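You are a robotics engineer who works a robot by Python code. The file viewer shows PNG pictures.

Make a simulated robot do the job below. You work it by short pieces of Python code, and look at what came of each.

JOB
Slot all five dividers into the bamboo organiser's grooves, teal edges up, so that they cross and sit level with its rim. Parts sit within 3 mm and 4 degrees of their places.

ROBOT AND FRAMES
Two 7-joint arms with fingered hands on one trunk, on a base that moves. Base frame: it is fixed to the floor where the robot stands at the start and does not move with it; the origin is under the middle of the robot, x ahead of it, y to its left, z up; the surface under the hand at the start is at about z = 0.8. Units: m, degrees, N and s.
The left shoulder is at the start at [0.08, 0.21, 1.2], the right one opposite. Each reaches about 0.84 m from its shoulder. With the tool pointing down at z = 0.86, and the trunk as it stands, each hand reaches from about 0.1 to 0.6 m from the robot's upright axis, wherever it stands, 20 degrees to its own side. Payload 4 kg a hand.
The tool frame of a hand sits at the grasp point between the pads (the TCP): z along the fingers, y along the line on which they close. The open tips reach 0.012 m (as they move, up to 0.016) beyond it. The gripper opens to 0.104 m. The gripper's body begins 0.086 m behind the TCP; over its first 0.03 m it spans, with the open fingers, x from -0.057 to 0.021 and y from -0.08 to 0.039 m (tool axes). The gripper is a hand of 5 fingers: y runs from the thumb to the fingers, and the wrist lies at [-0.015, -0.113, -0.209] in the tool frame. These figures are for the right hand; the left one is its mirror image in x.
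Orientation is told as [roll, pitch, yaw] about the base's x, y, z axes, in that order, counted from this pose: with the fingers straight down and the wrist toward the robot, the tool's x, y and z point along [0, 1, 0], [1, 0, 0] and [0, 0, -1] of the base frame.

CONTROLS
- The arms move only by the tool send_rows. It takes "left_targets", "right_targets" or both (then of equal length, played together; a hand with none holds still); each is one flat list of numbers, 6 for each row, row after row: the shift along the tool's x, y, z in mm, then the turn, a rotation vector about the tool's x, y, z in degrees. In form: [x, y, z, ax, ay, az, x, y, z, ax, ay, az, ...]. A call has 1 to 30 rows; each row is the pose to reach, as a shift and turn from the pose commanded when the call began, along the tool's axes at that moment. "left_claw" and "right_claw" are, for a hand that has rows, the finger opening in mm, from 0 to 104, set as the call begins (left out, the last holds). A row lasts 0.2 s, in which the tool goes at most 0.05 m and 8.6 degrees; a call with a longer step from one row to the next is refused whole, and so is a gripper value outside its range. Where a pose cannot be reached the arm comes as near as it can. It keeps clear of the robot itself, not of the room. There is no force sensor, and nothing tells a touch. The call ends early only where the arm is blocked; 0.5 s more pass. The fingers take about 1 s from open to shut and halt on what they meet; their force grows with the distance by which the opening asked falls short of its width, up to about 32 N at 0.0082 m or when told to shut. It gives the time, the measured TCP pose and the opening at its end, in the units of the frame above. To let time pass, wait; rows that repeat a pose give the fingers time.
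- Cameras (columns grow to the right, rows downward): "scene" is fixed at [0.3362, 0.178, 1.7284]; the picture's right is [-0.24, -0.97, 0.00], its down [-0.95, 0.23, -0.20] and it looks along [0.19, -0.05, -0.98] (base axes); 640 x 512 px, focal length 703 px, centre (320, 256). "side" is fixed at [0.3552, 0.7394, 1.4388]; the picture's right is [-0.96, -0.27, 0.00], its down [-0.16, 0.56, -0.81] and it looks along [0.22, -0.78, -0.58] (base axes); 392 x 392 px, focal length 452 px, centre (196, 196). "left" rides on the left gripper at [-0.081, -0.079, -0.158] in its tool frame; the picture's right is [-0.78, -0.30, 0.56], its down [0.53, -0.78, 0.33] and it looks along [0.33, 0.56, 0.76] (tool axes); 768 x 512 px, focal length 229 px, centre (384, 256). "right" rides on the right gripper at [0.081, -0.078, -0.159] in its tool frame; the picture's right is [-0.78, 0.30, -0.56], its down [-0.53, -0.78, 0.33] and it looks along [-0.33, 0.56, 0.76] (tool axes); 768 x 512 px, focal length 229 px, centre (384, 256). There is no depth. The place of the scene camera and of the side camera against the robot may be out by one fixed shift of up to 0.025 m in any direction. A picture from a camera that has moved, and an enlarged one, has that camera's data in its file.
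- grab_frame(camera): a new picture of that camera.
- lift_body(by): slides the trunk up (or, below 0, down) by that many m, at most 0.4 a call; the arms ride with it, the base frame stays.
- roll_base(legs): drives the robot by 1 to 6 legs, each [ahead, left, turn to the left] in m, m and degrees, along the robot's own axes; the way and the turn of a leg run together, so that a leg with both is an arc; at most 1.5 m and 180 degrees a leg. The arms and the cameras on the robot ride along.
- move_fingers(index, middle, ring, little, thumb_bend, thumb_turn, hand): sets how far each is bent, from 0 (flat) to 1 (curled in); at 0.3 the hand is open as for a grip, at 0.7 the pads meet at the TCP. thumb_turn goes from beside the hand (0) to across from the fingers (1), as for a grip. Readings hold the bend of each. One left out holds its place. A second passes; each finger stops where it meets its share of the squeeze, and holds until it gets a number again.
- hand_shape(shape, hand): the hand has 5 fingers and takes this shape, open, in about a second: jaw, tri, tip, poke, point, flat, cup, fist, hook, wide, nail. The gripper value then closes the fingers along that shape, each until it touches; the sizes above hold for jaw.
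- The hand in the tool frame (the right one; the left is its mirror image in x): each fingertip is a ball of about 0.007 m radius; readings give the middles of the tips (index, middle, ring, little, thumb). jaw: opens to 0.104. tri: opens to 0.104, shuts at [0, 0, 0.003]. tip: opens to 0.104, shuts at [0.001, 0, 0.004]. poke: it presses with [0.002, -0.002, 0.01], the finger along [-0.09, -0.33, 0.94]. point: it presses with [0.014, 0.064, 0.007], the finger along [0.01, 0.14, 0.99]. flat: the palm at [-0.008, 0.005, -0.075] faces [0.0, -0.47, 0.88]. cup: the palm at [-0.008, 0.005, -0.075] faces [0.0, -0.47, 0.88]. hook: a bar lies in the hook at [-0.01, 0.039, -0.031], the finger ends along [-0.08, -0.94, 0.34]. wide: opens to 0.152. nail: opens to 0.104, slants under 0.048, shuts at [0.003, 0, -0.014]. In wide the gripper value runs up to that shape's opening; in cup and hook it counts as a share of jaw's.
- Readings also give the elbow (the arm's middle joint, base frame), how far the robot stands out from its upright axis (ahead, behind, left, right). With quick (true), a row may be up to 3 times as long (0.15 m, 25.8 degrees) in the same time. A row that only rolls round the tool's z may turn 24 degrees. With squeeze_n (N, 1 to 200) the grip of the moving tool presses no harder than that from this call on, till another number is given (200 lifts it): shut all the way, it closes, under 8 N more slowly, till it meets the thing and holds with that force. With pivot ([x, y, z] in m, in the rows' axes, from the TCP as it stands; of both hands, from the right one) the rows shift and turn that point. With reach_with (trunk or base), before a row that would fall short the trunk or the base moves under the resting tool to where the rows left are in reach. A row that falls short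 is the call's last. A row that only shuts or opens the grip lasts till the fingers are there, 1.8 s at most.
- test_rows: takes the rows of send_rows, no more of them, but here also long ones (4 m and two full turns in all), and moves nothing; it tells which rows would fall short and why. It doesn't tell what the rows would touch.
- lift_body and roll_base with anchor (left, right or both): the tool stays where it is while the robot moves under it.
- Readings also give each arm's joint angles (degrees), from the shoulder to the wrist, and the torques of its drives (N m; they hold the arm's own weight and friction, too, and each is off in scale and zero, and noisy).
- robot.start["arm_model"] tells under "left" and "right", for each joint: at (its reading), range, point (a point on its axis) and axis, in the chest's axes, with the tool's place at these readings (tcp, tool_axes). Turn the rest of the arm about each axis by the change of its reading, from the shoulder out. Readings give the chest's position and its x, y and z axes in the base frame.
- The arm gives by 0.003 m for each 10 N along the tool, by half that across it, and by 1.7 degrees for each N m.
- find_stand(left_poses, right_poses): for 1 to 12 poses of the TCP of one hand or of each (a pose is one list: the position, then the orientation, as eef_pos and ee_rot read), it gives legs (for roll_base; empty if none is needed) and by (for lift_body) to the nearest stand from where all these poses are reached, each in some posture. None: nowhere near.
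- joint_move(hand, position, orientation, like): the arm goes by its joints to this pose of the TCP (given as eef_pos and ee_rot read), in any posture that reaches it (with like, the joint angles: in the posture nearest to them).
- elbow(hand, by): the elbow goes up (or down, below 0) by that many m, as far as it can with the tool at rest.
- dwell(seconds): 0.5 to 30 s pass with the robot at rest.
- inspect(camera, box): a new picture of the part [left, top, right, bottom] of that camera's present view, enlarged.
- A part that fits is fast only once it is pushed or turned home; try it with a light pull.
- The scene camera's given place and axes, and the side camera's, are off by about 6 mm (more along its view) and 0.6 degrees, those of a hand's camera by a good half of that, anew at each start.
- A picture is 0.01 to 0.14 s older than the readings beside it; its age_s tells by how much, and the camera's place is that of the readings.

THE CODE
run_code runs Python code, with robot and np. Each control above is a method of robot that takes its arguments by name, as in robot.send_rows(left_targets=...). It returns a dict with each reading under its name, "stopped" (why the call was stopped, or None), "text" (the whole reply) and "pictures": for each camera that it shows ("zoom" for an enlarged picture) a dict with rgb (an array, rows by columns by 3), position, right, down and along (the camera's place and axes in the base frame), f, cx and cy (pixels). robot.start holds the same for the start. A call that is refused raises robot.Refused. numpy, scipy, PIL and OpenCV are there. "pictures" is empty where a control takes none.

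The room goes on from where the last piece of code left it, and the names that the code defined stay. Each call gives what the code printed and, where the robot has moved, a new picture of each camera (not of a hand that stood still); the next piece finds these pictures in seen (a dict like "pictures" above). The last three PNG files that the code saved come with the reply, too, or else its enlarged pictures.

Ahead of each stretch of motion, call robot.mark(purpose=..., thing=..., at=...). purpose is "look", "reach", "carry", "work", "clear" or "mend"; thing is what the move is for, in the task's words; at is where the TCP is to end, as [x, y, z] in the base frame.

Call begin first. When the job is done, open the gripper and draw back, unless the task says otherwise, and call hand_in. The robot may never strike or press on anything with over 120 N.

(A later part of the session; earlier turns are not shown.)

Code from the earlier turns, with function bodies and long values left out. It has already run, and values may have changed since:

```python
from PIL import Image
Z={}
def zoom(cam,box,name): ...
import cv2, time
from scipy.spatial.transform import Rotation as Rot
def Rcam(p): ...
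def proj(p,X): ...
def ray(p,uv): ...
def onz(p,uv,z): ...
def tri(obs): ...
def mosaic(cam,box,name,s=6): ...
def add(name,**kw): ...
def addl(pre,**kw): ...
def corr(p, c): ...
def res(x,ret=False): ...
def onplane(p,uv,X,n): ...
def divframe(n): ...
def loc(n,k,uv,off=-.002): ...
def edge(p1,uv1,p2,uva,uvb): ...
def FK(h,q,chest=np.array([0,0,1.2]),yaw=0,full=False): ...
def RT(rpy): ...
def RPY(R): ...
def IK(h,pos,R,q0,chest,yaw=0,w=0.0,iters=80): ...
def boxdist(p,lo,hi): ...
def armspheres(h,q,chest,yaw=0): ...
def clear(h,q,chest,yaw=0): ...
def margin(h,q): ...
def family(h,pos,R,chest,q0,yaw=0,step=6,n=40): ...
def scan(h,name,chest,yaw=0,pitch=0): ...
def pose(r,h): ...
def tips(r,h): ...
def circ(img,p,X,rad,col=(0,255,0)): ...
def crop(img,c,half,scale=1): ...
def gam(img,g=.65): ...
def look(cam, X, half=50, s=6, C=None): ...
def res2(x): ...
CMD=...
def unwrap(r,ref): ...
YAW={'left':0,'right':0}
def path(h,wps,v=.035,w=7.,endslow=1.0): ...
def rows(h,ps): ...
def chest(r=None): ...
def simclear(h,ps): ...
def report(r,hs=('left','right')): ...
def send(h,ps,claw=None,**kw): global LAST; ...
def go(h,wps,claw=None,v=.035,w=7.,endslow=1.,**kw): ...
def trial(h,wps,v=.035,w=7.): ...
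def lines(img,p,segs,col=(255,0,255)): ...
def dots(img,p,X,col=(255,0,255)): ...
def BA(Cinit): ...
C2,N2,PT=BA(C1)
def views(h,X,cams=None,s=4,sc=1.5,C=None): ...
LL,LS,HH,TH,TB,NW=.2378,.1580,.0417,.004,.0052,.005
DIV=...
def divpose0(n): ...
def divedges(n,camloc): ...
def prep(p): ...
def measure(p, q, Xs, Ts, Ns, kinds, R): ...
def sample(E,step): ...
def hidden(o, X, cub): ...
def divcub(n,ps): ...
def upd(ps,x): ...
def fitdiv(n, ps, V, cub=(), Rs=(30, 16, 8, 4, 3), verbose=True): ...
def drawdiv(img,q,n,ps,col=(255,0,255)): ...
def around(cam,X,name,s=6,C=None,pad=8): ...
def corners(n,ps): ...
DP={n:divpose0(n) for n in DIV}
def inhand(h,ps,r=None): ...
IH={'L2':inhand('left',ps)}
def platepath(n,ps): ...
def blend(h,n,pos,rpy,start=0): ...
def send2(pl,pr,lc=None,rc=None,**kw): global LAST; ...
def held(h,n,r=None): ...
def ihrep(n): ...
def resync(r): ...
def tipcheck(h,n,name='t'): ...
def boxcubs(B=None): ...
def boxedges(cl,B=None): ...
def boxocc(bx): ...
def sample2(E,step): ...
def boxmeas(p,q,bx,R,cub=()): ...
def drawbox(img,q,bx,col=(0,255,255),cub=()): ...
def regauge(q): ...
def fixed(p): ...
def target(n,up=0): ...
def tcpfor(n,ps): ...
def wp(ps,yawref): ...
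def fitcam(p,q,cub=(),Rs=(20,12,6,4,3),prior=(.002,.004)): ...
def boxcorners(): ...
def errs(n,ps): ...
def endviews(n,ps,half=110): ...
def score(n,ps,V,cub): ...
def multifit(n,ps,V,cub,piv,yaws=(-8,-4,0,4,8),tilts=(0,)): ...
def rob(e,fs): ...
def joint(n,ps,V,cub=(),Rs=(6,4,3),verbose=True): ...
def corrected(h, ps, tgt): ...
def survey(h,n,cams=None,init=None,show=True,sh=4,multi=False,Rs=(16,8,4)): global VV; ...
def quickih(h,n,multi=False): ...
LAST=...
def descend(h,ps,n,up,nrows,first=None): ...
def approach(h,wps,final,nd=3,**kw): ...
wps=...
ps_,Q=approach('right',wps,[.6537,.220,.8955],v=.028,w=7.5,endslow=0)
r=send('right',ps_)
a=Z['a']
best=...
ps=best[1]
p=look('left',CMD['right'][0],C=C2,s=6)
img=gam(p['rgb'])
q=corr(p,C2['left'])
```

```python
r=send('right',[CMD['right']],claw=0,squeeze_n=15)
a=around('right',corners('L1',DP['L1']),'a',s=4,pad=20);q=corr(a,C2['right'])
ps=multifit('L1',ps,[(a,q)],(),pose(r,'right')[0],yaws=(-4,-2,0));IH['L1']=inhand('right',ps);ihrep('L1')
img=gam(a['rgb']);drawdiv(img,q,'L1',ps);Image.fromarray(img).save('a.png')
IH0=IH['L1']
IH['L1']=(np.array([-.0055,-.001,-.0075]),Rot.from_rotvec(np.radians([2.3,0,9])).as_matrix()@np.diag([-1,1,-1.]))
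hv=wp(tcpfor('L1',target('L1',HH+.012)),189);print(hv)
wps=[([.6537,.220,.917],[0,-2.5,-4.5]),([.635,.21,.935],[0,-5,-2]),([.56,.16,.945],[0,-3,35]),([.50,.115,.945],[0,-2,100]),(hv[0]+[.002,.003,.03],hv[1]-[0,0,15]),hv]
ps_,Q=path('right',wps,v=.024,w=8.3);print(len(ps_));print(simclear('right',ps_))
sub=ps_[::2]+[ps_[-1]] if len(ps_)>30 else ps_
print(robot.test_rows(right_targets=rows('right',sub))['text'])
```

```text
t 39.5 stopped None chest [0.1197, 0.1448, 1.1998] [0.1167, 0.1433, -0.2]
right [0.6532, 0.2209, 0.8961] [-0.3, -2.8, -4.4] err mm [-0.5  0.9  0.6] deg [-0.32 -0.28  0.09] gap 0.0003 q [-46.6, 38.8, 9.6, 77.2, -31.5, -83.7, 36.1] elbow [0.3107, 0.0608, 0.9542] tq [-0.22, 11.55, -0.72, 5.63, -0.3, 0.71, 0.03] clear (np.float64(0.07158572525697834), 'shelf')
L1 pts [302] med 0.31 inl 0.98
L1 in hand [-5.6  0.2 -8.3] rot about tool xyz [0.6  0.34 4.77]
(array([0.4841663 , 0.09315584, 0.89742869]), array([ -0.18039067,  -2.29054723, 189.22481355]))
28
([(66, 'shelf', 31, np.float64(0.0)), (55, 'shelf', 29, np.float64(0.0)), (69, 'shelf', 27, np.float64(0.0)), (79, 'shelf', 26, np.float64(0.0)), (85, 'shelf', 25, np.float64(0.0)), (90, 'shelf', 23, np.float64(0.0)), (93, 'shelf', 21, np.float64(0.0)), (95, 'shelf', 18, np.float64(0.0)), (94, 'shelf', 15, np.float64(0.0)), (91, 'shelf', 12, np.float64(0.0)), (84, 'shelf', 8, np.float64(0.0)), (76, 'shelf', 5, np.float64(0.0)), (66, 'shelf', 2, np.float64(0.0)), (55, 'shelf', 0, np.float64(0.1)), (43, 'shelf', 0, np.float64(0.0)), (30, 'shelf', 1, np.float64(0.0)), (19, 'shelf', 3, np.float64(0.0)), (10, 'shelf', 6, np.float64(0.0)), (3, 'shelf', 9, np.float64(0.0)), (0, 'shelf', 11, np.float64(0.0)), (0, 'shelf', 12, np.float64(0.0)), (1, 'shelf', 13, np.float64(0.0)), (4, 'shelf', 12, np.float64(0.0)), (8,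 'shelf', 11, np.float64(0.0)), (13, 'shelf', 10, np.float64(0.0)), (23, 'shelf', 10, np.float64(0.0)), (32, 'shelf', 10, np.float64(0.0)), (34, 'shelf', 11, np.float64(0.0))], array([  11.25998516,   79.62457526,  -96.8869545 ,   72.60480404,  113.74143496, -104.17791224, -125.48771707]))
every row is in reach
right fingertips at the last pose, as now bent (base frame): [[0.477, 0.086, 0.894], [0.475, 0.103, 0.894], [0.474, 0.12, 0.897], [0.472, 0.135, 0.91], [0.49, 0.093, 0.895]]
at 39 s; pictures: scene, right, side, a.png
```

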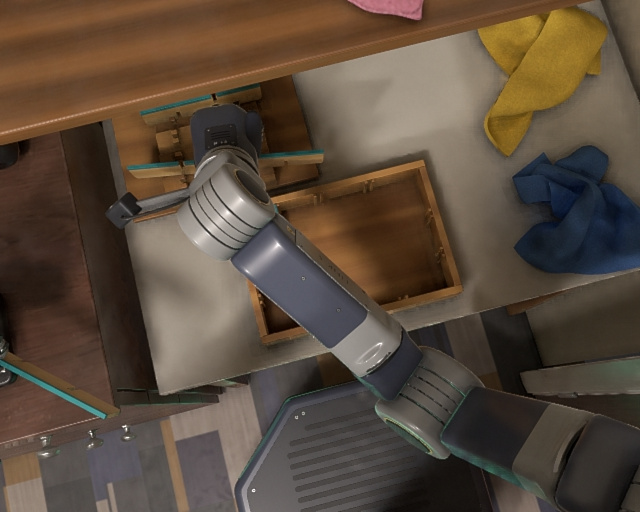

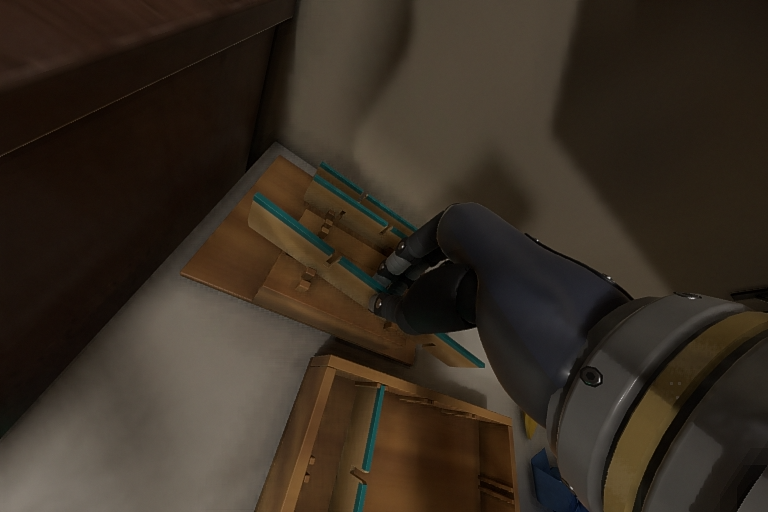

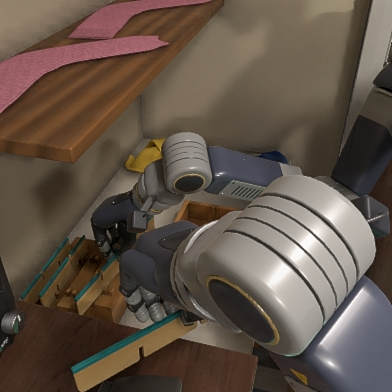

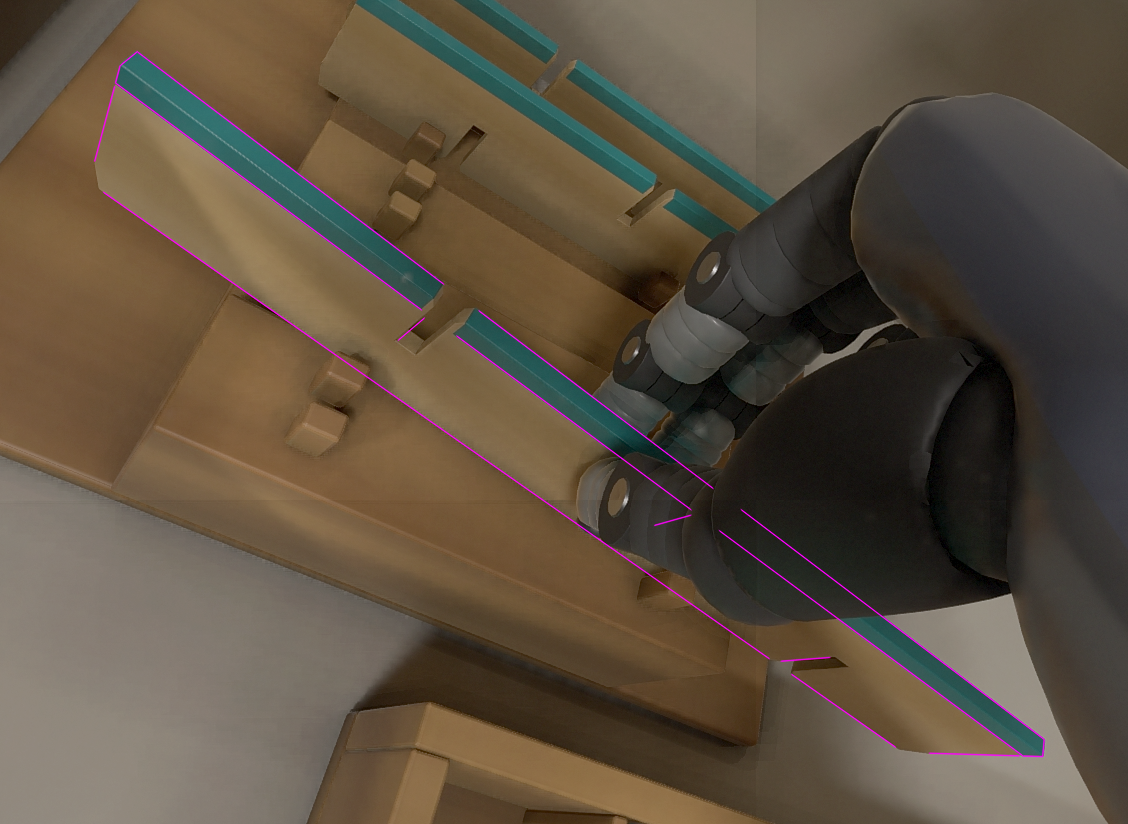

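```python
wps=[([.6537,.220,.918],[0,-2.5,-4.5]),([.625,.205,.926],[0,-4,0]),([.535,.15,.92],[0,-3,35]),([.48,.11,.908],[0,-2,100]),(hv[0]+[-.008,.002,.008],hv[1]-[0,0,25]),hv]
ps_,Q=path('right',wps,v=.024,w=8.3);print(len(ps_));print(simclear('right',ps_))
print(robot.test_rows(right_targets=rows('right',ps_))['text'])
for c_,q_ in zip(platepath('L1',ps_),Q): print(q_.round(3),c_[[1,3]].round(3).tolist())
```

```text
28
([(66, 'shelf', 31, np.float64(0.0)), (56, 'shelf', 29, np.float64(0.0)), (75, 'shelf', 27, np.float64(0.0)), (90, 'shelf', 27, np.float64(0.0)), (104, 'shelf', 26, np.float64(0.0)), (115, 'shelf', 25, np.float64(0.0)), (124, 'shelf', 24, np.float64(0.0)), (129, 'shelf', 23, np.float64(0.0)), (129, 'shelf', 21, np.float64(0.0)), (126, 'shelf', 18, np.float64(0.0)), (120, 'shelf', 14, np.float64(0.0)), (112, 'shelf', 10, np.float64(0.0)), (103, 'shelf', 6, np.float64(0.0)), (92, 'shelf', 3, np.float64(0.0)), (81, 'shelf', 0, np.float64(0.5)), (69, 'shelf', 0, np.float64(3.5)), (58, 'shelf', 0, np.float64(0.0)), (49, 'shelf', 2, np.float64(0.0)), (42, 'shelf', 4, np.float64(0.0)), (38, 'shelf', 7, np.float64(0.0)), (35, 'shelf', 10, np.float64(0.0)), (33, 'shelf', 12, np.float64(0.0)), (33, 'shelf', 12, np.float64(0.0)), (34, 'shelf', 12, np.float64(0.0)), (36, 'shelf', 11, np.float64(0.0)), (36, 'shelf', 10, np.float64(0.0)), (36, 'shelf', 10, np.float64(0.0)), (35, 'shelf', 11, np.float64(0.0))], array([  11.29943341,   79.29246688,  -96.43902724,   72.60482381,  113.32037668, -104.48445493, -125.34992292]))
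every row is in reach
right fingertips at the last pose, as now bent (base frame): [[0.477, 0.086, 0.894], [0.475, 0.103, 0.894], [0.474, 0.12, 0.897], [0.472, 0.135, 0.91], [0.49, 0.093, 0.895]]
[ 0.654  0.22   0.902  0.    -2.5   -4.5  ] [[0.68, 0.33, 0.868], [0.624, 0.099, 0.868]]
[ 0.651  0.219  0.921  0.    -2.708 -4.15 ] [[0.677, 0.329, 0.887], [0.623, 0.098, 0.886]]
[ 0.63   0.208  0.926  0.    -3.91  -0.97 ] [[0.65, 0.32, 0.892], [0.609, 0.085, 0.891]]
[ 0.609  0.196  0.926  0.    -3.932  3.914] [[0.62, 0.309, 0.892], [0.599, 0.072, 0.89]]
[ 0.589  0.184  0.925  0.    -3.733 10.514] [[0.586, 0.297, 0.891], [0.592, 0.06, 0.889]]
[ 0.568  0.171  0.923  0.    -3.477 18.284] [[0.55, 0.283, 0.89], [0.588, 0.049, 0.888]]
[ 0.549  0.159  0.922  0.    -3.216 26.619] [[0.515, 0.268, 0.888], [0.587, 0.041, 0.887]]
[ 0.535  0.15   0.92   0.    -3.001 34.956] [[0.485, 0.252, 0.886], [0.589, 0.038, 0.885]]
[ 0.524  0.143  0.918  0.    -2.822 43.293] [[0.46, 0.236, 0.885], [0.594, 0.04, 0.884]]
[ 0.514  0.136  0.917  0.    -2.643 51.631] [[0.437, 0.219, 0.883], [0.598, 0.044, 0.882]]
[ 0.505  0.13   0.915  0.    -2.473 59.968] [[0.416, 0.201, 0.881], [0.601, 0.051, 0.88]]
[ 0.497  0.125  0.913  0.    -2.318 68.306] [[0.399, 0.182, 0.879], [0.604, 0.061, 0.878]]
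[ 0.49   0.12   0.911  0.    -2.185 76.645] [[0.385, 0.163, 0.877], [0.605, 0.072, 0.877]]
[ 0.485  0.116  0.91   0.    -2.083 84.984] [[0.375, 0.143, 0.876], [0.606, 0.085, 0.875]]
[ 0.481  0.112  0.909  0.    -2.018 93.323] [[0.369, 0.123, 0.875], [0.605, 0.1, 0.874]]
[  0.48    0.109   0.908  -0.     -2.001 101.662] [[0.367, 0.104, 0.874], [0.604, 0.115, 0.873]]
[  0.479   0.107   0.907  -0.011  -2.018 110.001] [[0.368, 0.085, 0.873], [0.601, 0.13, 0.873]]
[  0.478   0.104   0.907  -0.034  -2.054 118.341] [[0.371, 0.066, 0.873], [0.596, 0.145, 0.873]]
[  0.478   0.102   0.907  -0.064  -2.102 126.68 ] [[0.378, 0.049, 0.873], [0.588, 0.16, 0.873]]
[  0.477   0.1     0.907  -0.097  -2.156 135.019] [[0.386, 0.033, 0.873], [0.578, 0.173, 0.872]]
[  0.477   0.098   0.907  -0.13   -2.21  143.358] [[0.396, 0.019, 0.872], [0.566, 0.185, 0.872]]
[  0.476   0.097   0.906  -0.159  -2.256 151.698] [[0.408, 0.007, 0.872], [0.552, 0.196, 0.872]]
[  0.476   0.096   0.906  -0.177  -2.286 160.037] [[0.422, -0.004, 0.872], [0.537, 0.204, 0.872]]
[  0.476   0.095   0.905  -0.18   -2.291 168.376] [[0.437, -0.011, 0.871], [0.521, 0.211, 0.871]]
[  0.478   0.094   0.903  -0.18   -2.291 176.716] [[0.455, -0.017, 0.868], [0.505, 0.215, 0.868]]
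[  0.481   0.093   0.9    -0.18   -2.291 183.665] [[0.471, -0.02, 0.866], [0.493, 0.217, 0.866]]
[  0.483   0.093   0.898  -0.18   -2.291 187.835] [[0.482, -0.02, 0.864], [0.486, 0.218, 0.864]]
[  0.484   0.093   0.897  -0.18   -2.291 189.225] [[0.485, -0.02, 0.863], [0.484, 0.218, 0.863]]
at 39 s; pictures: scene, side
```

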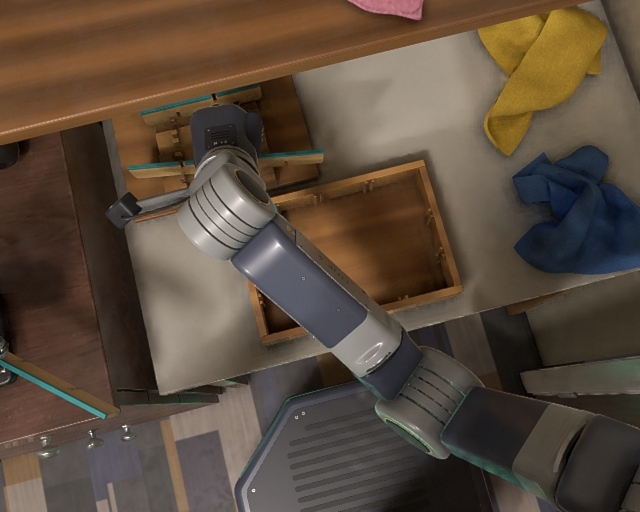

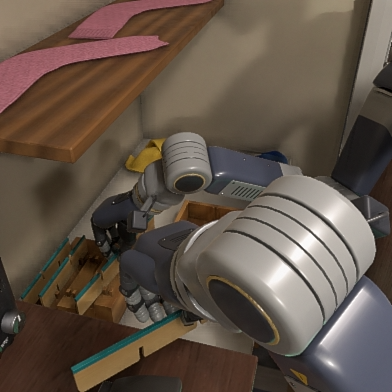

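```python
wps=[([.6537,.220,.923],[0,-2.5,-4.5]),([.625,.205,.929],[0,-5,0]),([.535,.15,.922],[0,-11,38]),([.485,.11,.908],[0,-14,95]),(hv[0]+[-.008,.002,.008],hv[1]-[0,0,25]),hv]
ps_,Q=path('right',wps,v=.024,w=8.3)
ps_=[(CMD['right'][0]+[0,0,.005],CMD['right'][1]),(CMD['right'][0]+[0,0,.016],CMD['right'][1])]+ps_[1:]
print(len(ps_));print(simclear('right',ps_))
print(robot.test_rows(right_targets=rows('right',ps_))['text'])
print([c_[[1,3]].round(3).tolist() for c_ in platepath('L1',ps_)][:6])
print(max(np.degrees(Rot.from_matrix(a_[1].T@b_[1]).magnitude()) for a_,b_ in zip(ps_,ps_[1:])))
```

```text
29
([(67, 'shelf', 31, np.float64(0.0)), (59, 'shelf', 30, np.float64(0.0)), (52, 'shelf', 29, np.float64(0.0)), (72, 'shelf', 28, np.float64(0.0)), (93, 'shelf', 28, np.float64(0.0)), (111, 'shelf', 29, np.float64(0.0)), (126, 'shelf', 31, np.float64(0.0)), (138, 'shelf', 32, np.float64(0.0)), (146, 'shelf', 29, np.float64(0.0)), (149, 'shelf', 28, np.float64(0.0)), (149, 'shelf', 27, np.float64(0.0)), (142, 'shelf', 25, np.float64(0.0)), (133, 'shelf', 19, np.float64(0.0)), (122, 'shelf', 13, np.float64(0.0)), (109, 'shelf', 7, np.float64(0.0)), (96, 'shelf', 2, np.float64(0.0)), (82, 'shelf', 0, np.float64(1.2)), (70, 'shelf', 0, np.float64(0.0)), (59, 'shelf', 1, np.float64(0.0)), (51, 'shelf', 3, np.float64(0.0)), (45, 'shelf', 6, np.float64(0.0)), (39, 'shelf', 9, np.float64(0.0)), (36, 'shelf', 11, np.float64(0.0)), (34, 'shelf', 12, np.float64(0.0)), (34, 'shelf', 12, np.float64(0.0)), (36, 'shelf', 11, np.float64(0.0)), (36, 'shelf', 10, np.float64(0.0)), (36, 'shelf', 10, np.float64(0.0)), (35, 'shelf', 10, np.float64(0.0))], array([  11.30270141,   79.26391909,  -96.40053062,   72.60482545,  113.28420897, -104.5108378 , -125.33818377]))
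every row is in reach
right fingertips at the last pose, as now bent (base frame): [[0.477, 0.086, 0.894], [0.475, 0.103, 0.894], [0.474, 0.12, 0.897], [0.472, 0.135, 0.91], [0.49, 0.093, 0.895]]
[[[0.68, 0.33, 0.867], [0.624, 0.099, 0.866]], [[0.68, 0.33, 0.878], [0.624, 0.099, 0.877]], [[0.68, 0.33, 0.889], [0.624, 0.099, 0.888]], [[0.655, 0.321, 0.895], [0.612, 0.087, 0.893]], [[0.626, 0.311, 0.896], [0.602, 0.074, 0.893]], [[0.591, 0.3, 0.895], [0.597, 0.062, 0.891]]]
8.397247466325897
at 39 s; pictures: scene, side
```

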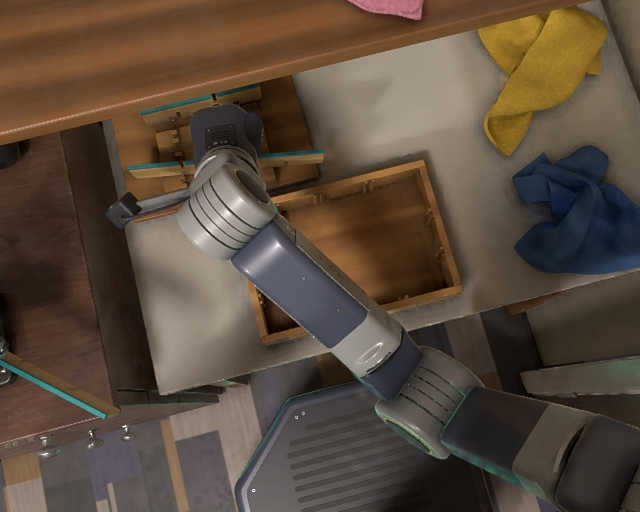

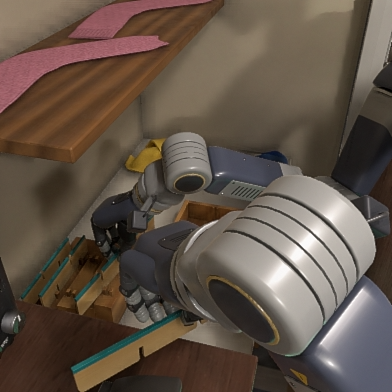

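```python
def rows(h,ps):
    p0,Rr=CMD[h];o=[];prev=np.zeros(3)
    for p,R in ps:
        v=np.degrees(Rot.from_matrix(Rr.T@R).as_rotvec());n_=np.linalg.norm(v)
        if n_>90:
            v2=v*(1-360/n_)
            if np.linalg.norm(v2-prev)<np.linalg.norm(v-prev): v=v2
        prev=v;o+=list(Rr.T@(p-p0)*1000)+list(v)
    return [round(float(x),3) for x in o]
print(robot.test_rows(right_targets=rows('right',ps_))['text'][:60])
robot.mark(purpose='carry',thing='long divider with two top notches',at=[.484,.093,.844])
r=send('right',ps_);YAW['right']=189
quickih('left','L2')
ps=survey('right','L1',multi=True)
```

```text
every row is in reach
right fingertips at the last pose, as 
t 45.8 stopped None chest [0.1205, 0.1442, 1.2012] [0.1167, 0.1433, -0.2]
right [0.4831, 0.0933, 0.8983] [-0.2, -2.3, -171.0] err mm [-1.1  0.1  0.9] deg [ 0.02  0.01 -0.23] gap 0.0003 q [11.9, 69.5, -83.2, 73.7, 101.2, -113.5, -121.5] elbow [0.469, -0.1405, 1.0925] tq [0.11, 11.0, 4.94, 1.8, 0.63, -0.45, 0.04] clear (np.float64(0.03840498124186315), 'shelf')
L2 in hand [-4.3  1.3 -4. ] rot about tool xyz [ 2.81 -1.47 -4.99]
right box pts 454 med 0.58 inl 0.86 corr [ 1.  -1.1  1.3] [-0.15 -0.2  -0.08]
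scene box pts 472 med 0.36 inl 0.93 corr [ 1.3  1.4 -0.1] [ 0.09 -0.08 -0.01]
   box shift px 0.3
left box pts 394 med 0.23 inl 0.98 corr [0.6 0.5 0.8] [ 0.06 -0.02 -0.04]
L1 pts [220, 237, 177] med 0.28 inl 0.98
[('right', 443, 0.56, 219, 0.35, [0.0, -0.0, -0.0]), ('scene', 471, 0.4, 234, 0.21, [0.0, -0.1, -0.1]), ('left', 395, 0.26, 176, 0.35, [0.5, 0.2, -0.1])]
L1 [along, across, height over rim] end A bottom [-1.95  4.16 18.15] top [ 0.12  4.68 59.8 ] | end B bottom [-2.28  0.22  6.38] top [-0.2   0.74 48.03] | rot [-0.74  2.84 -0.93]
L1 in hand [-5.6  0.6 -6.8] rot about tool xyz [2.84 2.9  9.76]
at 46 s; pictures: scene, right, side, ends.png
```

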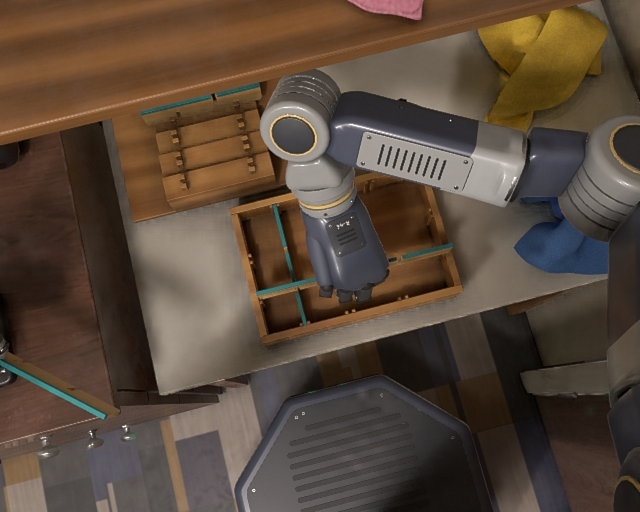

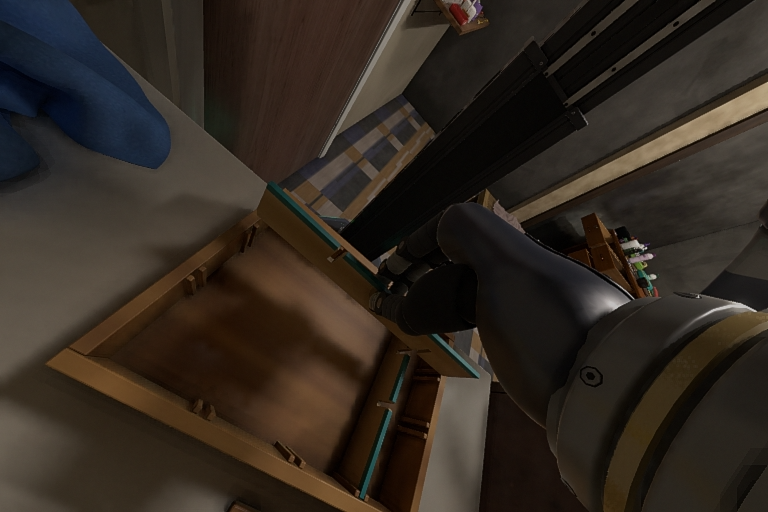

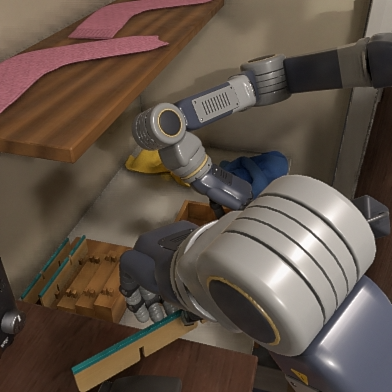

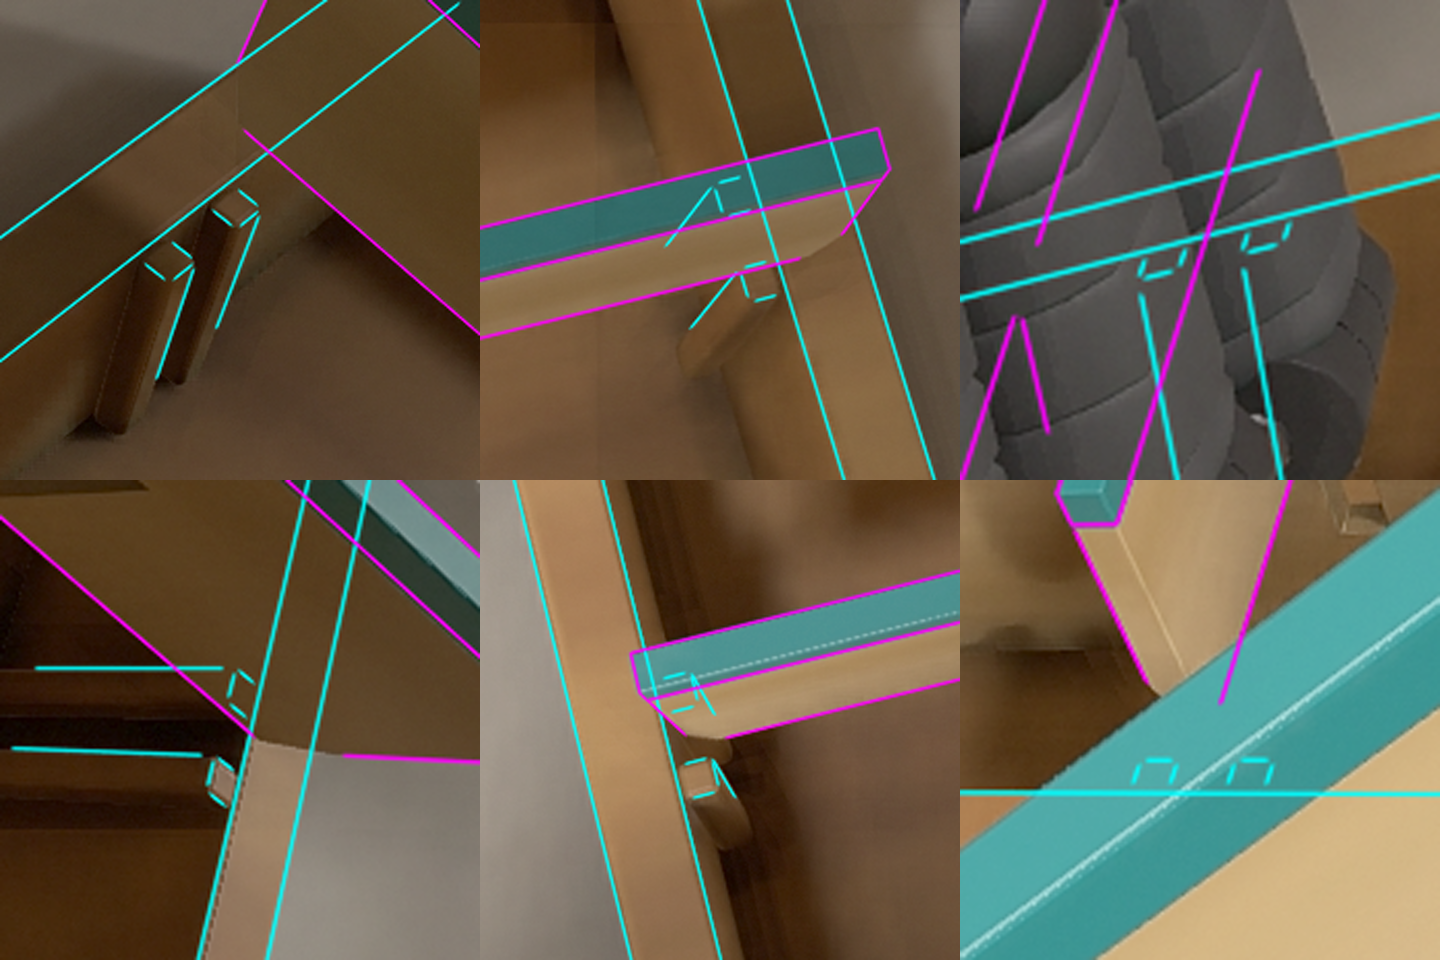

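```python
def tgt2(n,hA,hB,aA=0,aB=0,along=0):
    # plate pose with its bottom corners at heights hA,hB (mm over rim) and across offsets aA,aB
    tp,tR=target(n);L=DIV[n][0];A=np.array([-L/2,aA/1000,hA/1000]);B=np.array([L/2,aB/1000,hB/1000]);u=(B-A)/np.linalg.norm(B-A)
    y=np.cross([0,0,1],u);y/=np.linalg.norm(y);z=np.cross(u,y);return tp+tR@((A+B)/2+z*HH+[along/1000,0,0]),tR@np.c_[u,y,z]
def steps(h,c1,nrows,first=1):
    p0,Rr=CMD[h];o=[]
    for k in (np.arange(1,nrows+1)/nrows):
        kk=min(1,k*nrows/first);o.append((p0+(c1[0]-p0)*np.array([kk,kk,k]),Rot.from_rotvec(Rot.from_matrix(c1[1]@Rr.T).as_rotvec()*kk).as_matrix()@Rr))
    return o
r=send('right',steps('right',corrected('right',ps,tgt2('L1',8,2.5)),2,2))
ps=survey('right','L1')
```

```text
t 46.5 stopped None chest [0.1196, 0.1452, 1.1977] [0.1167, 0.1433, -0.2]
right [0.4864, 0.0941, 0.8923] [-1.8, -2.7, -169.9] err mm [-0.5 -0.3  2. ] deg [ 0.01 -0.08 -0.12] gap 0.0003 q [12.3, 71.4, -86.4, 72.9, 104.0, -111.0, -124.7] elbow [0.4699, -0.1486, 1.1044] tq [-0.46, 11.2, 5.06, 1.38, 0.61, -0.54, -0.04] clear (np.float64(0.045830004172981505), 'shelf')
right box pts 468 med 0.53 inl 0.84 corr [ 0.3 -0.7 -0. ] [-0.34 -0.26  0.14]
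scene box pts 488 med 0.36 inl 0.93 corr [ 1.1  1.7 -0. ] [ 0.11 -0.07 -0.01]
   box shift px 0.4
left box pts 390 med 0.23 inl 0.98 corr [1.1 0.4 0.8] [ 0.05 -0.03 -0.03]
L1 pts [218, 252, 173] med 0.28 inl 0.95
[('right', 473, 0.52, 215, 0.41, [0.1, -0.1, 0.0]), ('scene', 488, 0.4, 232, 0.18, [0.0, -0.1, -0.0]), ('left', 390, 0.25, 169, 0.33, [0.6, 0.1, -0.1])]
L1 [along, across, height over rim] end A bottom [-0.79  0.54  9.47] top [ 0.26  0.77 51.16] | end B bottom [-0.87  0.56  3.46] top [ 0.19  0.79 45.15] | rot [-0.31  1.45  0.01]
L1 in hand [-5.5  2.  -6.8] rot about tool xyz [3.03 3.03 9.86]
at 47 s; pictures: scene, right, side, ends.png
```

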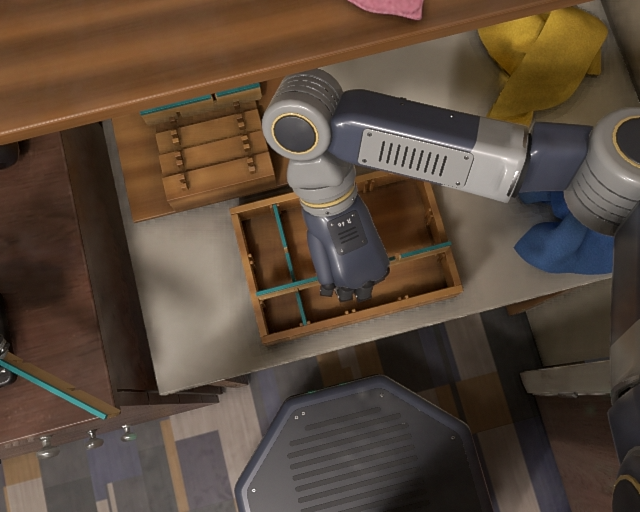

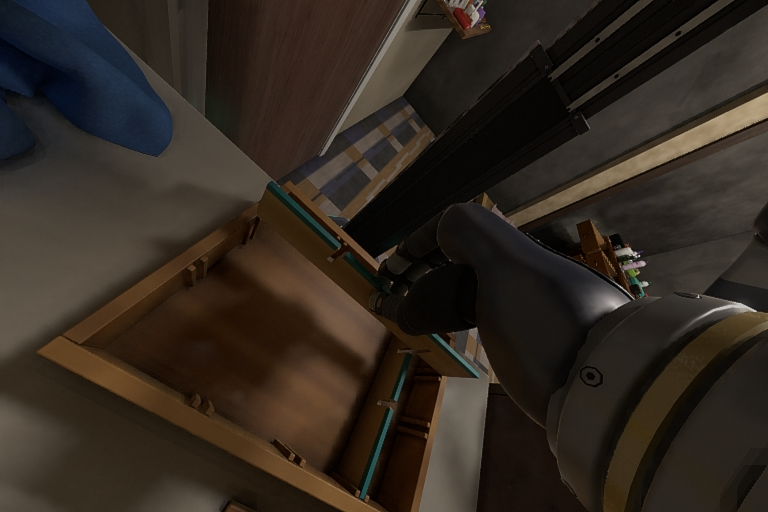

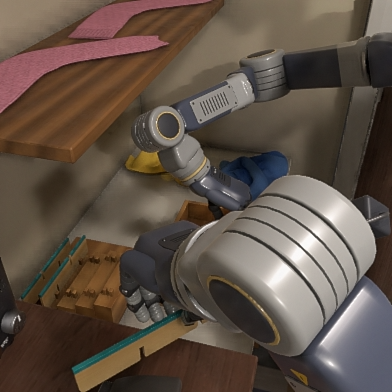

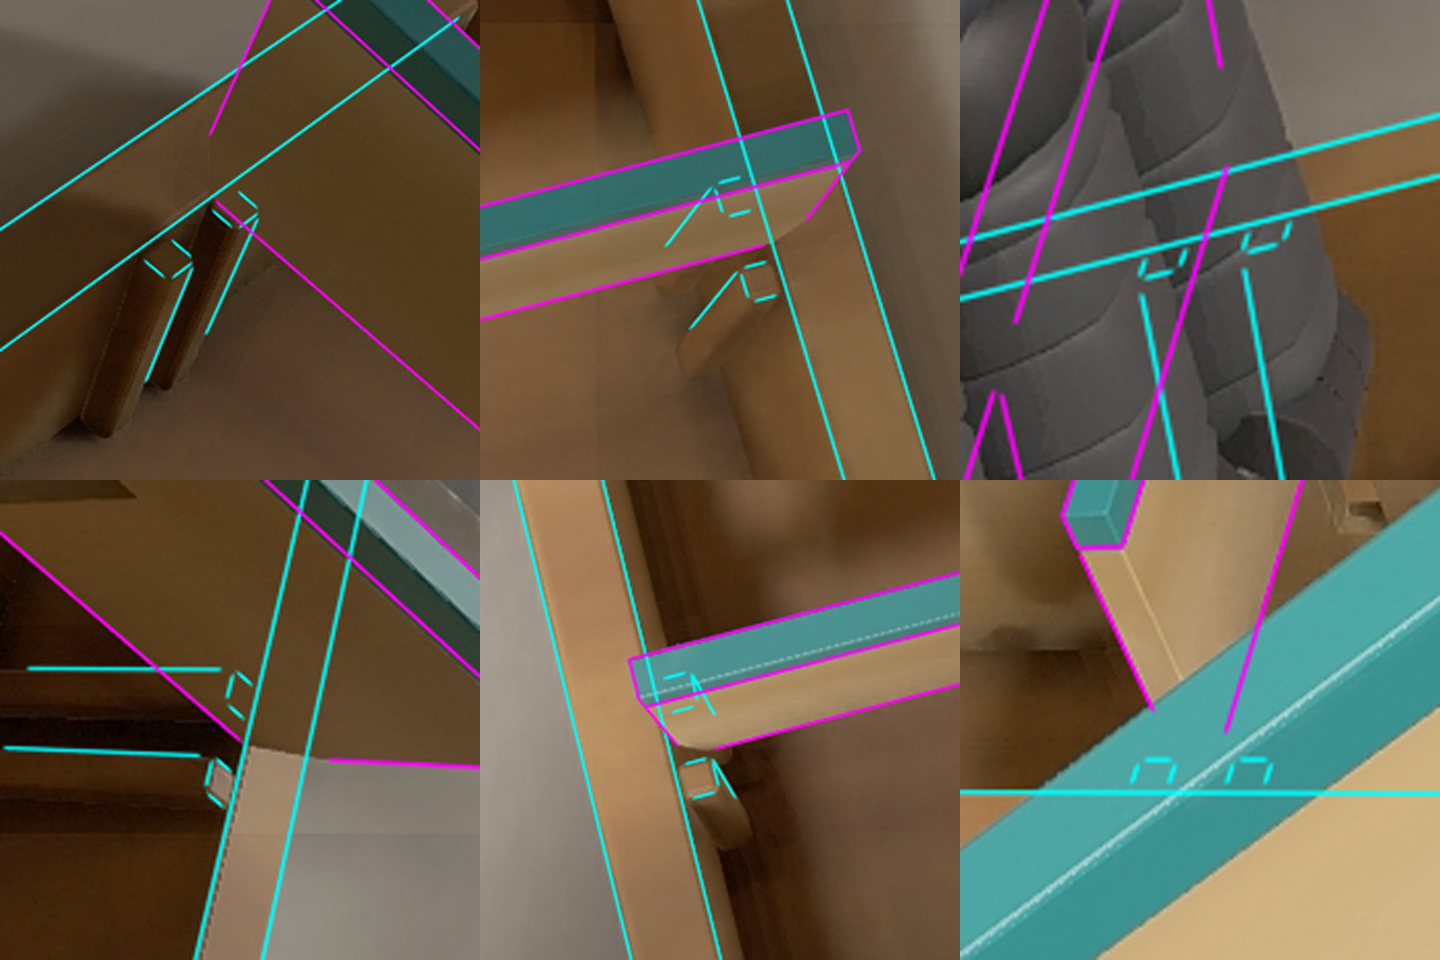

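```python
r=send('right',steps('right',corrected('right',ps,tgt2('L1',1.5,-4.5,along=-.2)),3,1))
ps=survey('right','L1')
```

```text
t 47.4 stopped None chest [0.1196, 0.1453, 1.1978] [0.1167, 0.1433, -0.2]
right [0.4862, 0.0947, 0.8838] [-1.7, -2.6, -169.9] err mm [-1.4 -0.3  1.5] deg [-0.07 -0.51 -0.1 ] gap 0.0003 q [11.8, 74.3, -92.0, 71.6, 107.9, -106.9, -126.8] elbow [0.4741, -0.1435, 1.1193] tq [0.38, 11.3, 4.99, 1.51, 0.62, -0.46, -0.04] clear (np.float64(0.051087113536134425), 'shelf')
right box pts 464 med 0.59 inl 0.84 corr [ 1.  -1.4 -1.1] [-0.17 -0.19  0.02]
scene box pts 497 med 0.33 inl 0.93 corr [1.1 1.5 0. ] [ 0.1  -0.07 -0.01]
   box shift px 0.3
left box pts 384 med 0.24 inl 0.99 corr [1.2 0.3 1. ] [ 0.05 -0.03 -0.03]
L1 pts [210, 247, 165] med 0.33 inl 0.94
[('right', 458, 0.57, 215, 0.37, [0.0, -0.1, 0.0]), ('scene', 497, 0.38, 219, 0.25, [0.0, -0.1, -0.0]), ('left', 385, 0.25, 166, 0.34, [0.6, 0.2, -0.1])]
L1 [along, across, height over rim] end A bottom [ 0.23 -1.71  0.91] top [ 1.25 -1.66 42.6 ] | end B bottom [ 0.15 -0.89 -4.95] top [ 1.18 -0.84 36.74] | rot [-0.07  1.41  0.2 ]
L1 in hand [-5.5 -0.2 -6.9] rot about tool xyz [2.69 2.89 9.67]
at 47 s; pictures: scene, right, side, ends.png
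```

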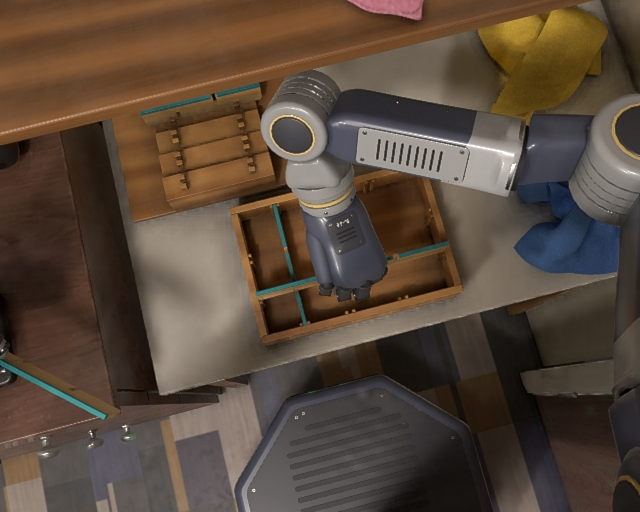

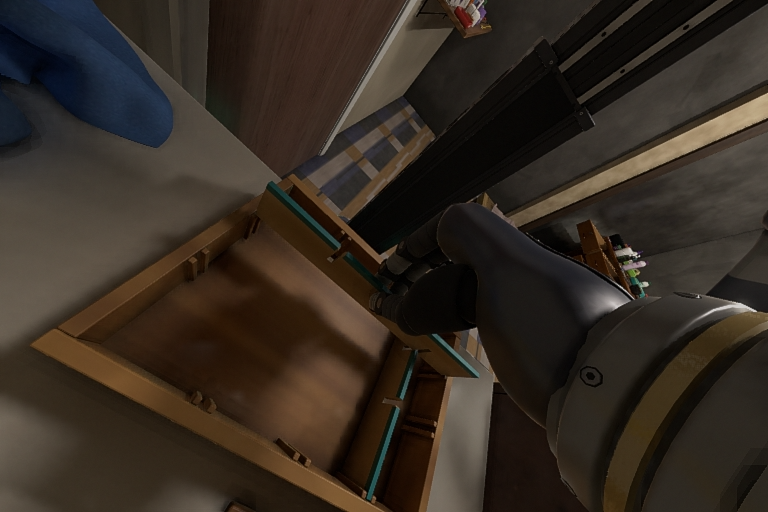

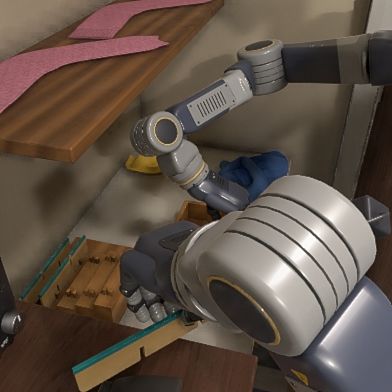

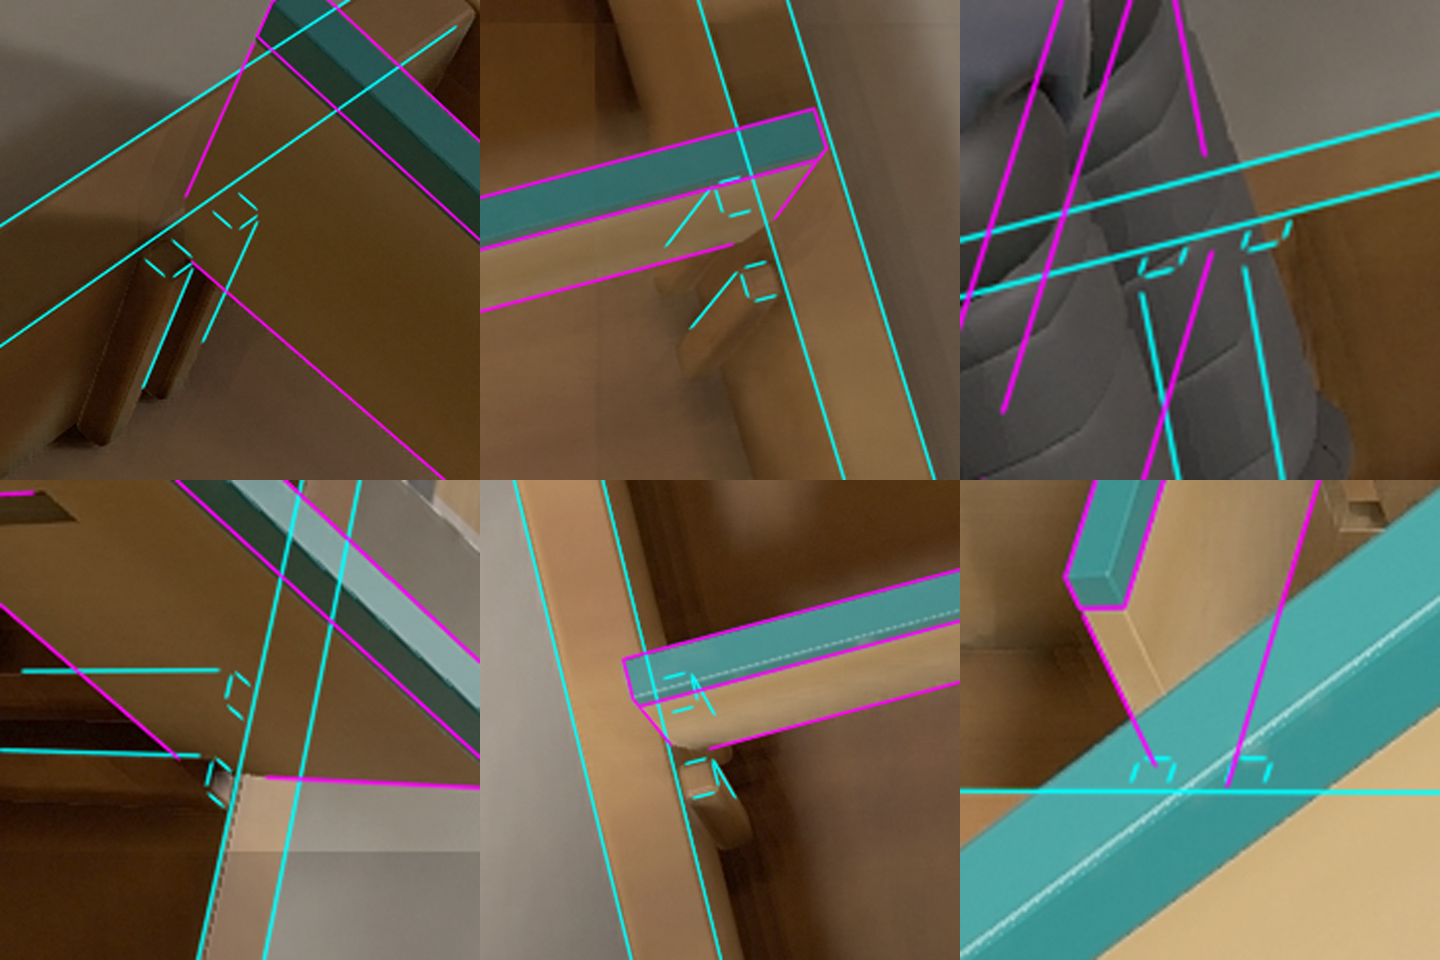

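```python
r=send('right',steps('right',corrected('right',ps,tgt2('L1',1.0,-5,aA=-.2,aB=-.2,along=-.3)),2,1))
ps=survey('right','L1')
```

```text
t 48.2 stopped None chest [0.1192, 0.1442, 1.2013] [0.1167, 0.1433, -0.2]
right [0.4864, 0.0931, 0.8832] [-1.7, -3.0, -170.0] err mm [-0.1 -1.4  0.9] deg [-0.11 -0.18 -0.  ] gap 0.0003 q [11.9, 75.8, -94.5, 71.7, 109.9, -105.3, -127.4] elbow [0.4778, -0.1491, 1.1273] tq [-0.05, 11.79, 5.23, 1.06, 0.72, -0.58, 0.01] clear (np.float64(0.04721216689401559), 'shelf')
right box pts 455 med 0.55 inl 0.87 corr [ 0.8 -1.   0.7] [-0.12 -0.13  0.04]
scene box pts 497 med 0.34 inl 0.92 corr [1.3 1.3 0. ] [ 0.09 -0.08 -0.  ]
   box shift px 0.3
left box pts 384 med 0.22 inl 0.98 corr [0.4 0.3 0.8] [ 0.05 -0.02 -0.03]
L1 pts [210, 249, 168] med 0.29 inl 0.95
[('right', 461, 0.52, 214, 0.36, [0.0, -0.0, 0.0]), ('scene', 498, 0.4, 219, 0.22, [0.0, -0.1, -0.0]), ('left', 382, 0.24, 167, 0.34, [0.6, 0.1, -0.1])]
L1 [along, across, height over rim] end A bottom [-0.9  -0.54  1.07] top [ 0.2  -0.59 42.75] | end B bottom [-0.98  0.06 -5.21] top [ 0.12  0.01 36.47] | rot [0.07 1.51 0.14]
L1 in hand [-6.2  0.9 -7.4] rot about tool xyz [2.94 2.95 9.63]
at 48 s; pictures: scene, side, ends.png
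```

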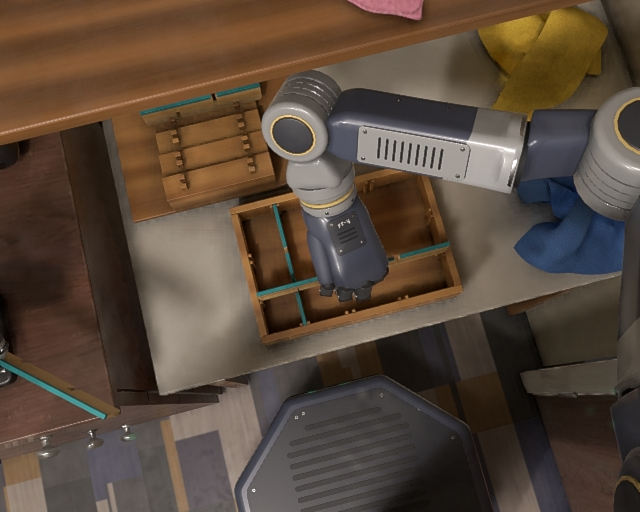

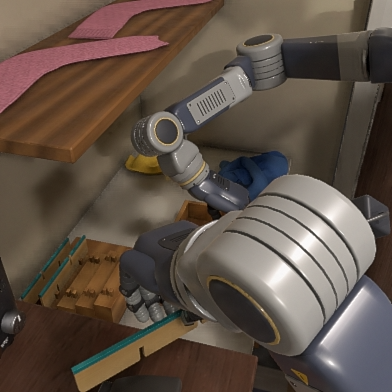

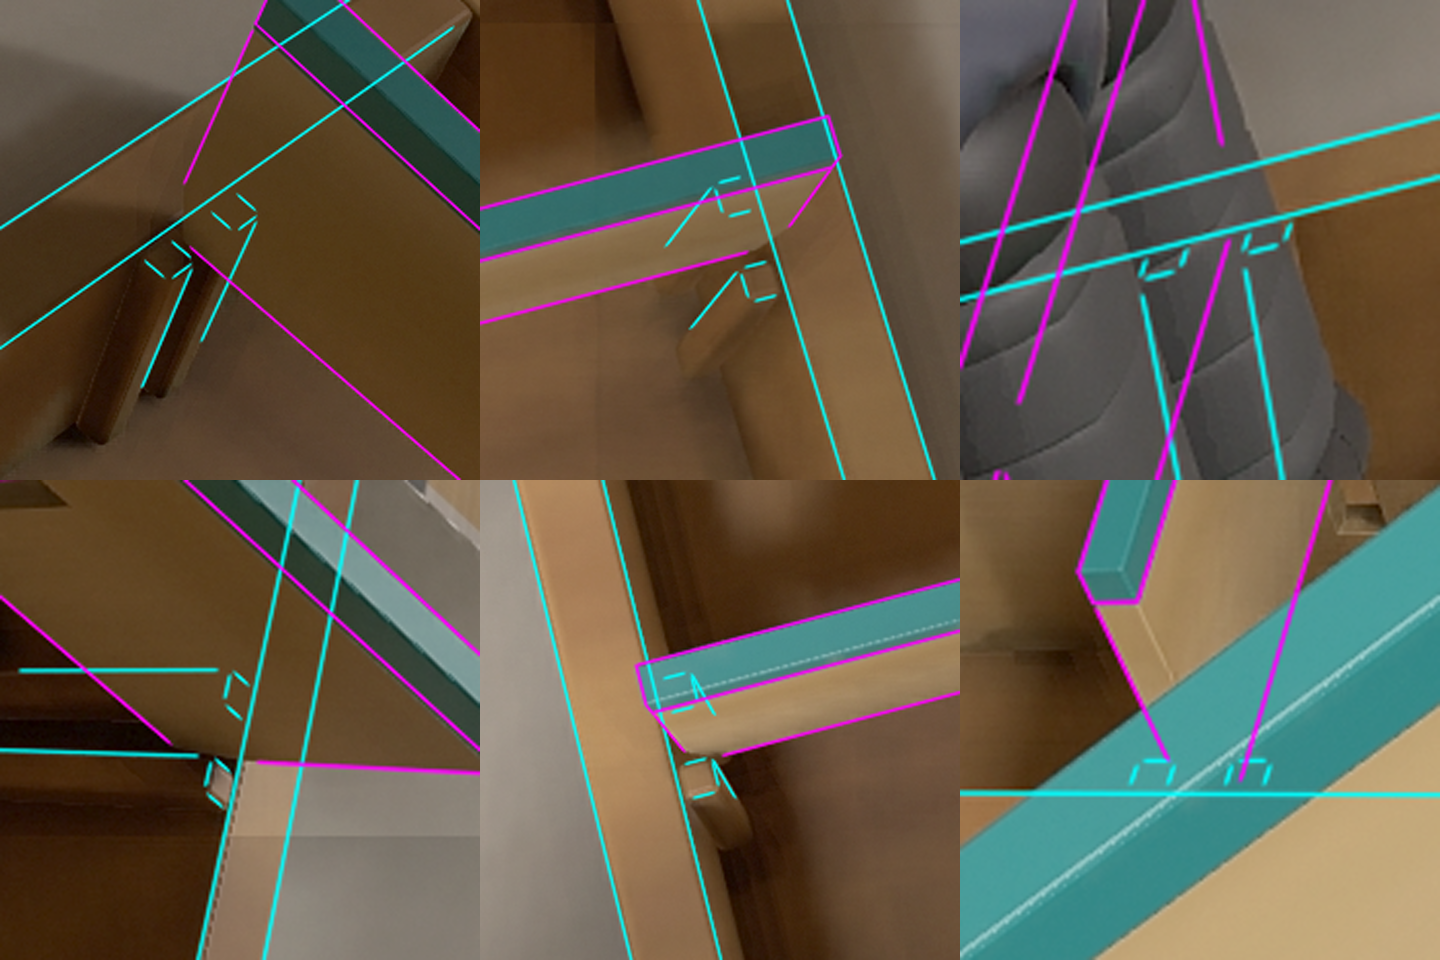

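```python
r=send('right',steps('right',corrected('right',ps,tgt2('L1',-10,-11,aA=-.2,aB=-.1,along=-.2)),4,3))
ps=survey('right','L1')
```

```text
t 49.2 stopped None chest [0.1193, 0.1442, 1.2013] [0.1167, 0.1433, -0.2]
right [0.4867, 0.0935, 0.8757] [-2.8, -2.6, -169.9] err mm [ 0.3 -1.   1.9] deg [-0.23 -0.32  0.16] gap 0.0003 q [12.5, 74.7, -94.6, 71.8, 109.0, -104.3, -128.6] elbow [0.476, -0.1494, 1.1229] tq [-0.49, 11.19, 4.85, 0.96, 0.62, -0.44, -0.01] clear (np.float64(0.05394650774938695), 'shelf')
right box pts 464 med 0.62 inl 0.85 corr [ 0.4 -0.3  0.4] [-0.14 -0.13 -0.09]
scene box pts 490 med 0.36 inl 0.92 corr [0.7 1.8 0.2] [ 0.12 -0.04 -0.01]
   box shift px 0.4
left box pts 378 med 0.23 inl 0.98 corr [0.7 0.3 0.9] [ 0.04 -0.01 -0.03]
L1 pts [213, 253, 151] med 0.25 inl 0.96
[('right', 468, 0.58, 213, 0.33, [0.0, -0.0, -0.0]), ('scene', 489, 0.38, 251, 0.23, [0.0, -0.0, 0.1]), ('left', 379, 0.24, 148, 0.34, [0.4, 0.0, -0.1])]
L1 [along, across, height over rim] end A bottom [-0.41  0.16 -9.59] top [-0.11  0.17 32.11] | end B bottom [ -0.41   0.46 -11.3 ] top [-0.11  0.47 30.4 ] | rot [-0.02  0.41  0.07]
L1 in hand [-5.8  1.8 -6.4] rot about tool xyz [2.82 2.98 9.75]
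at 49 s; pictures: scene, right, side, ends.png
```

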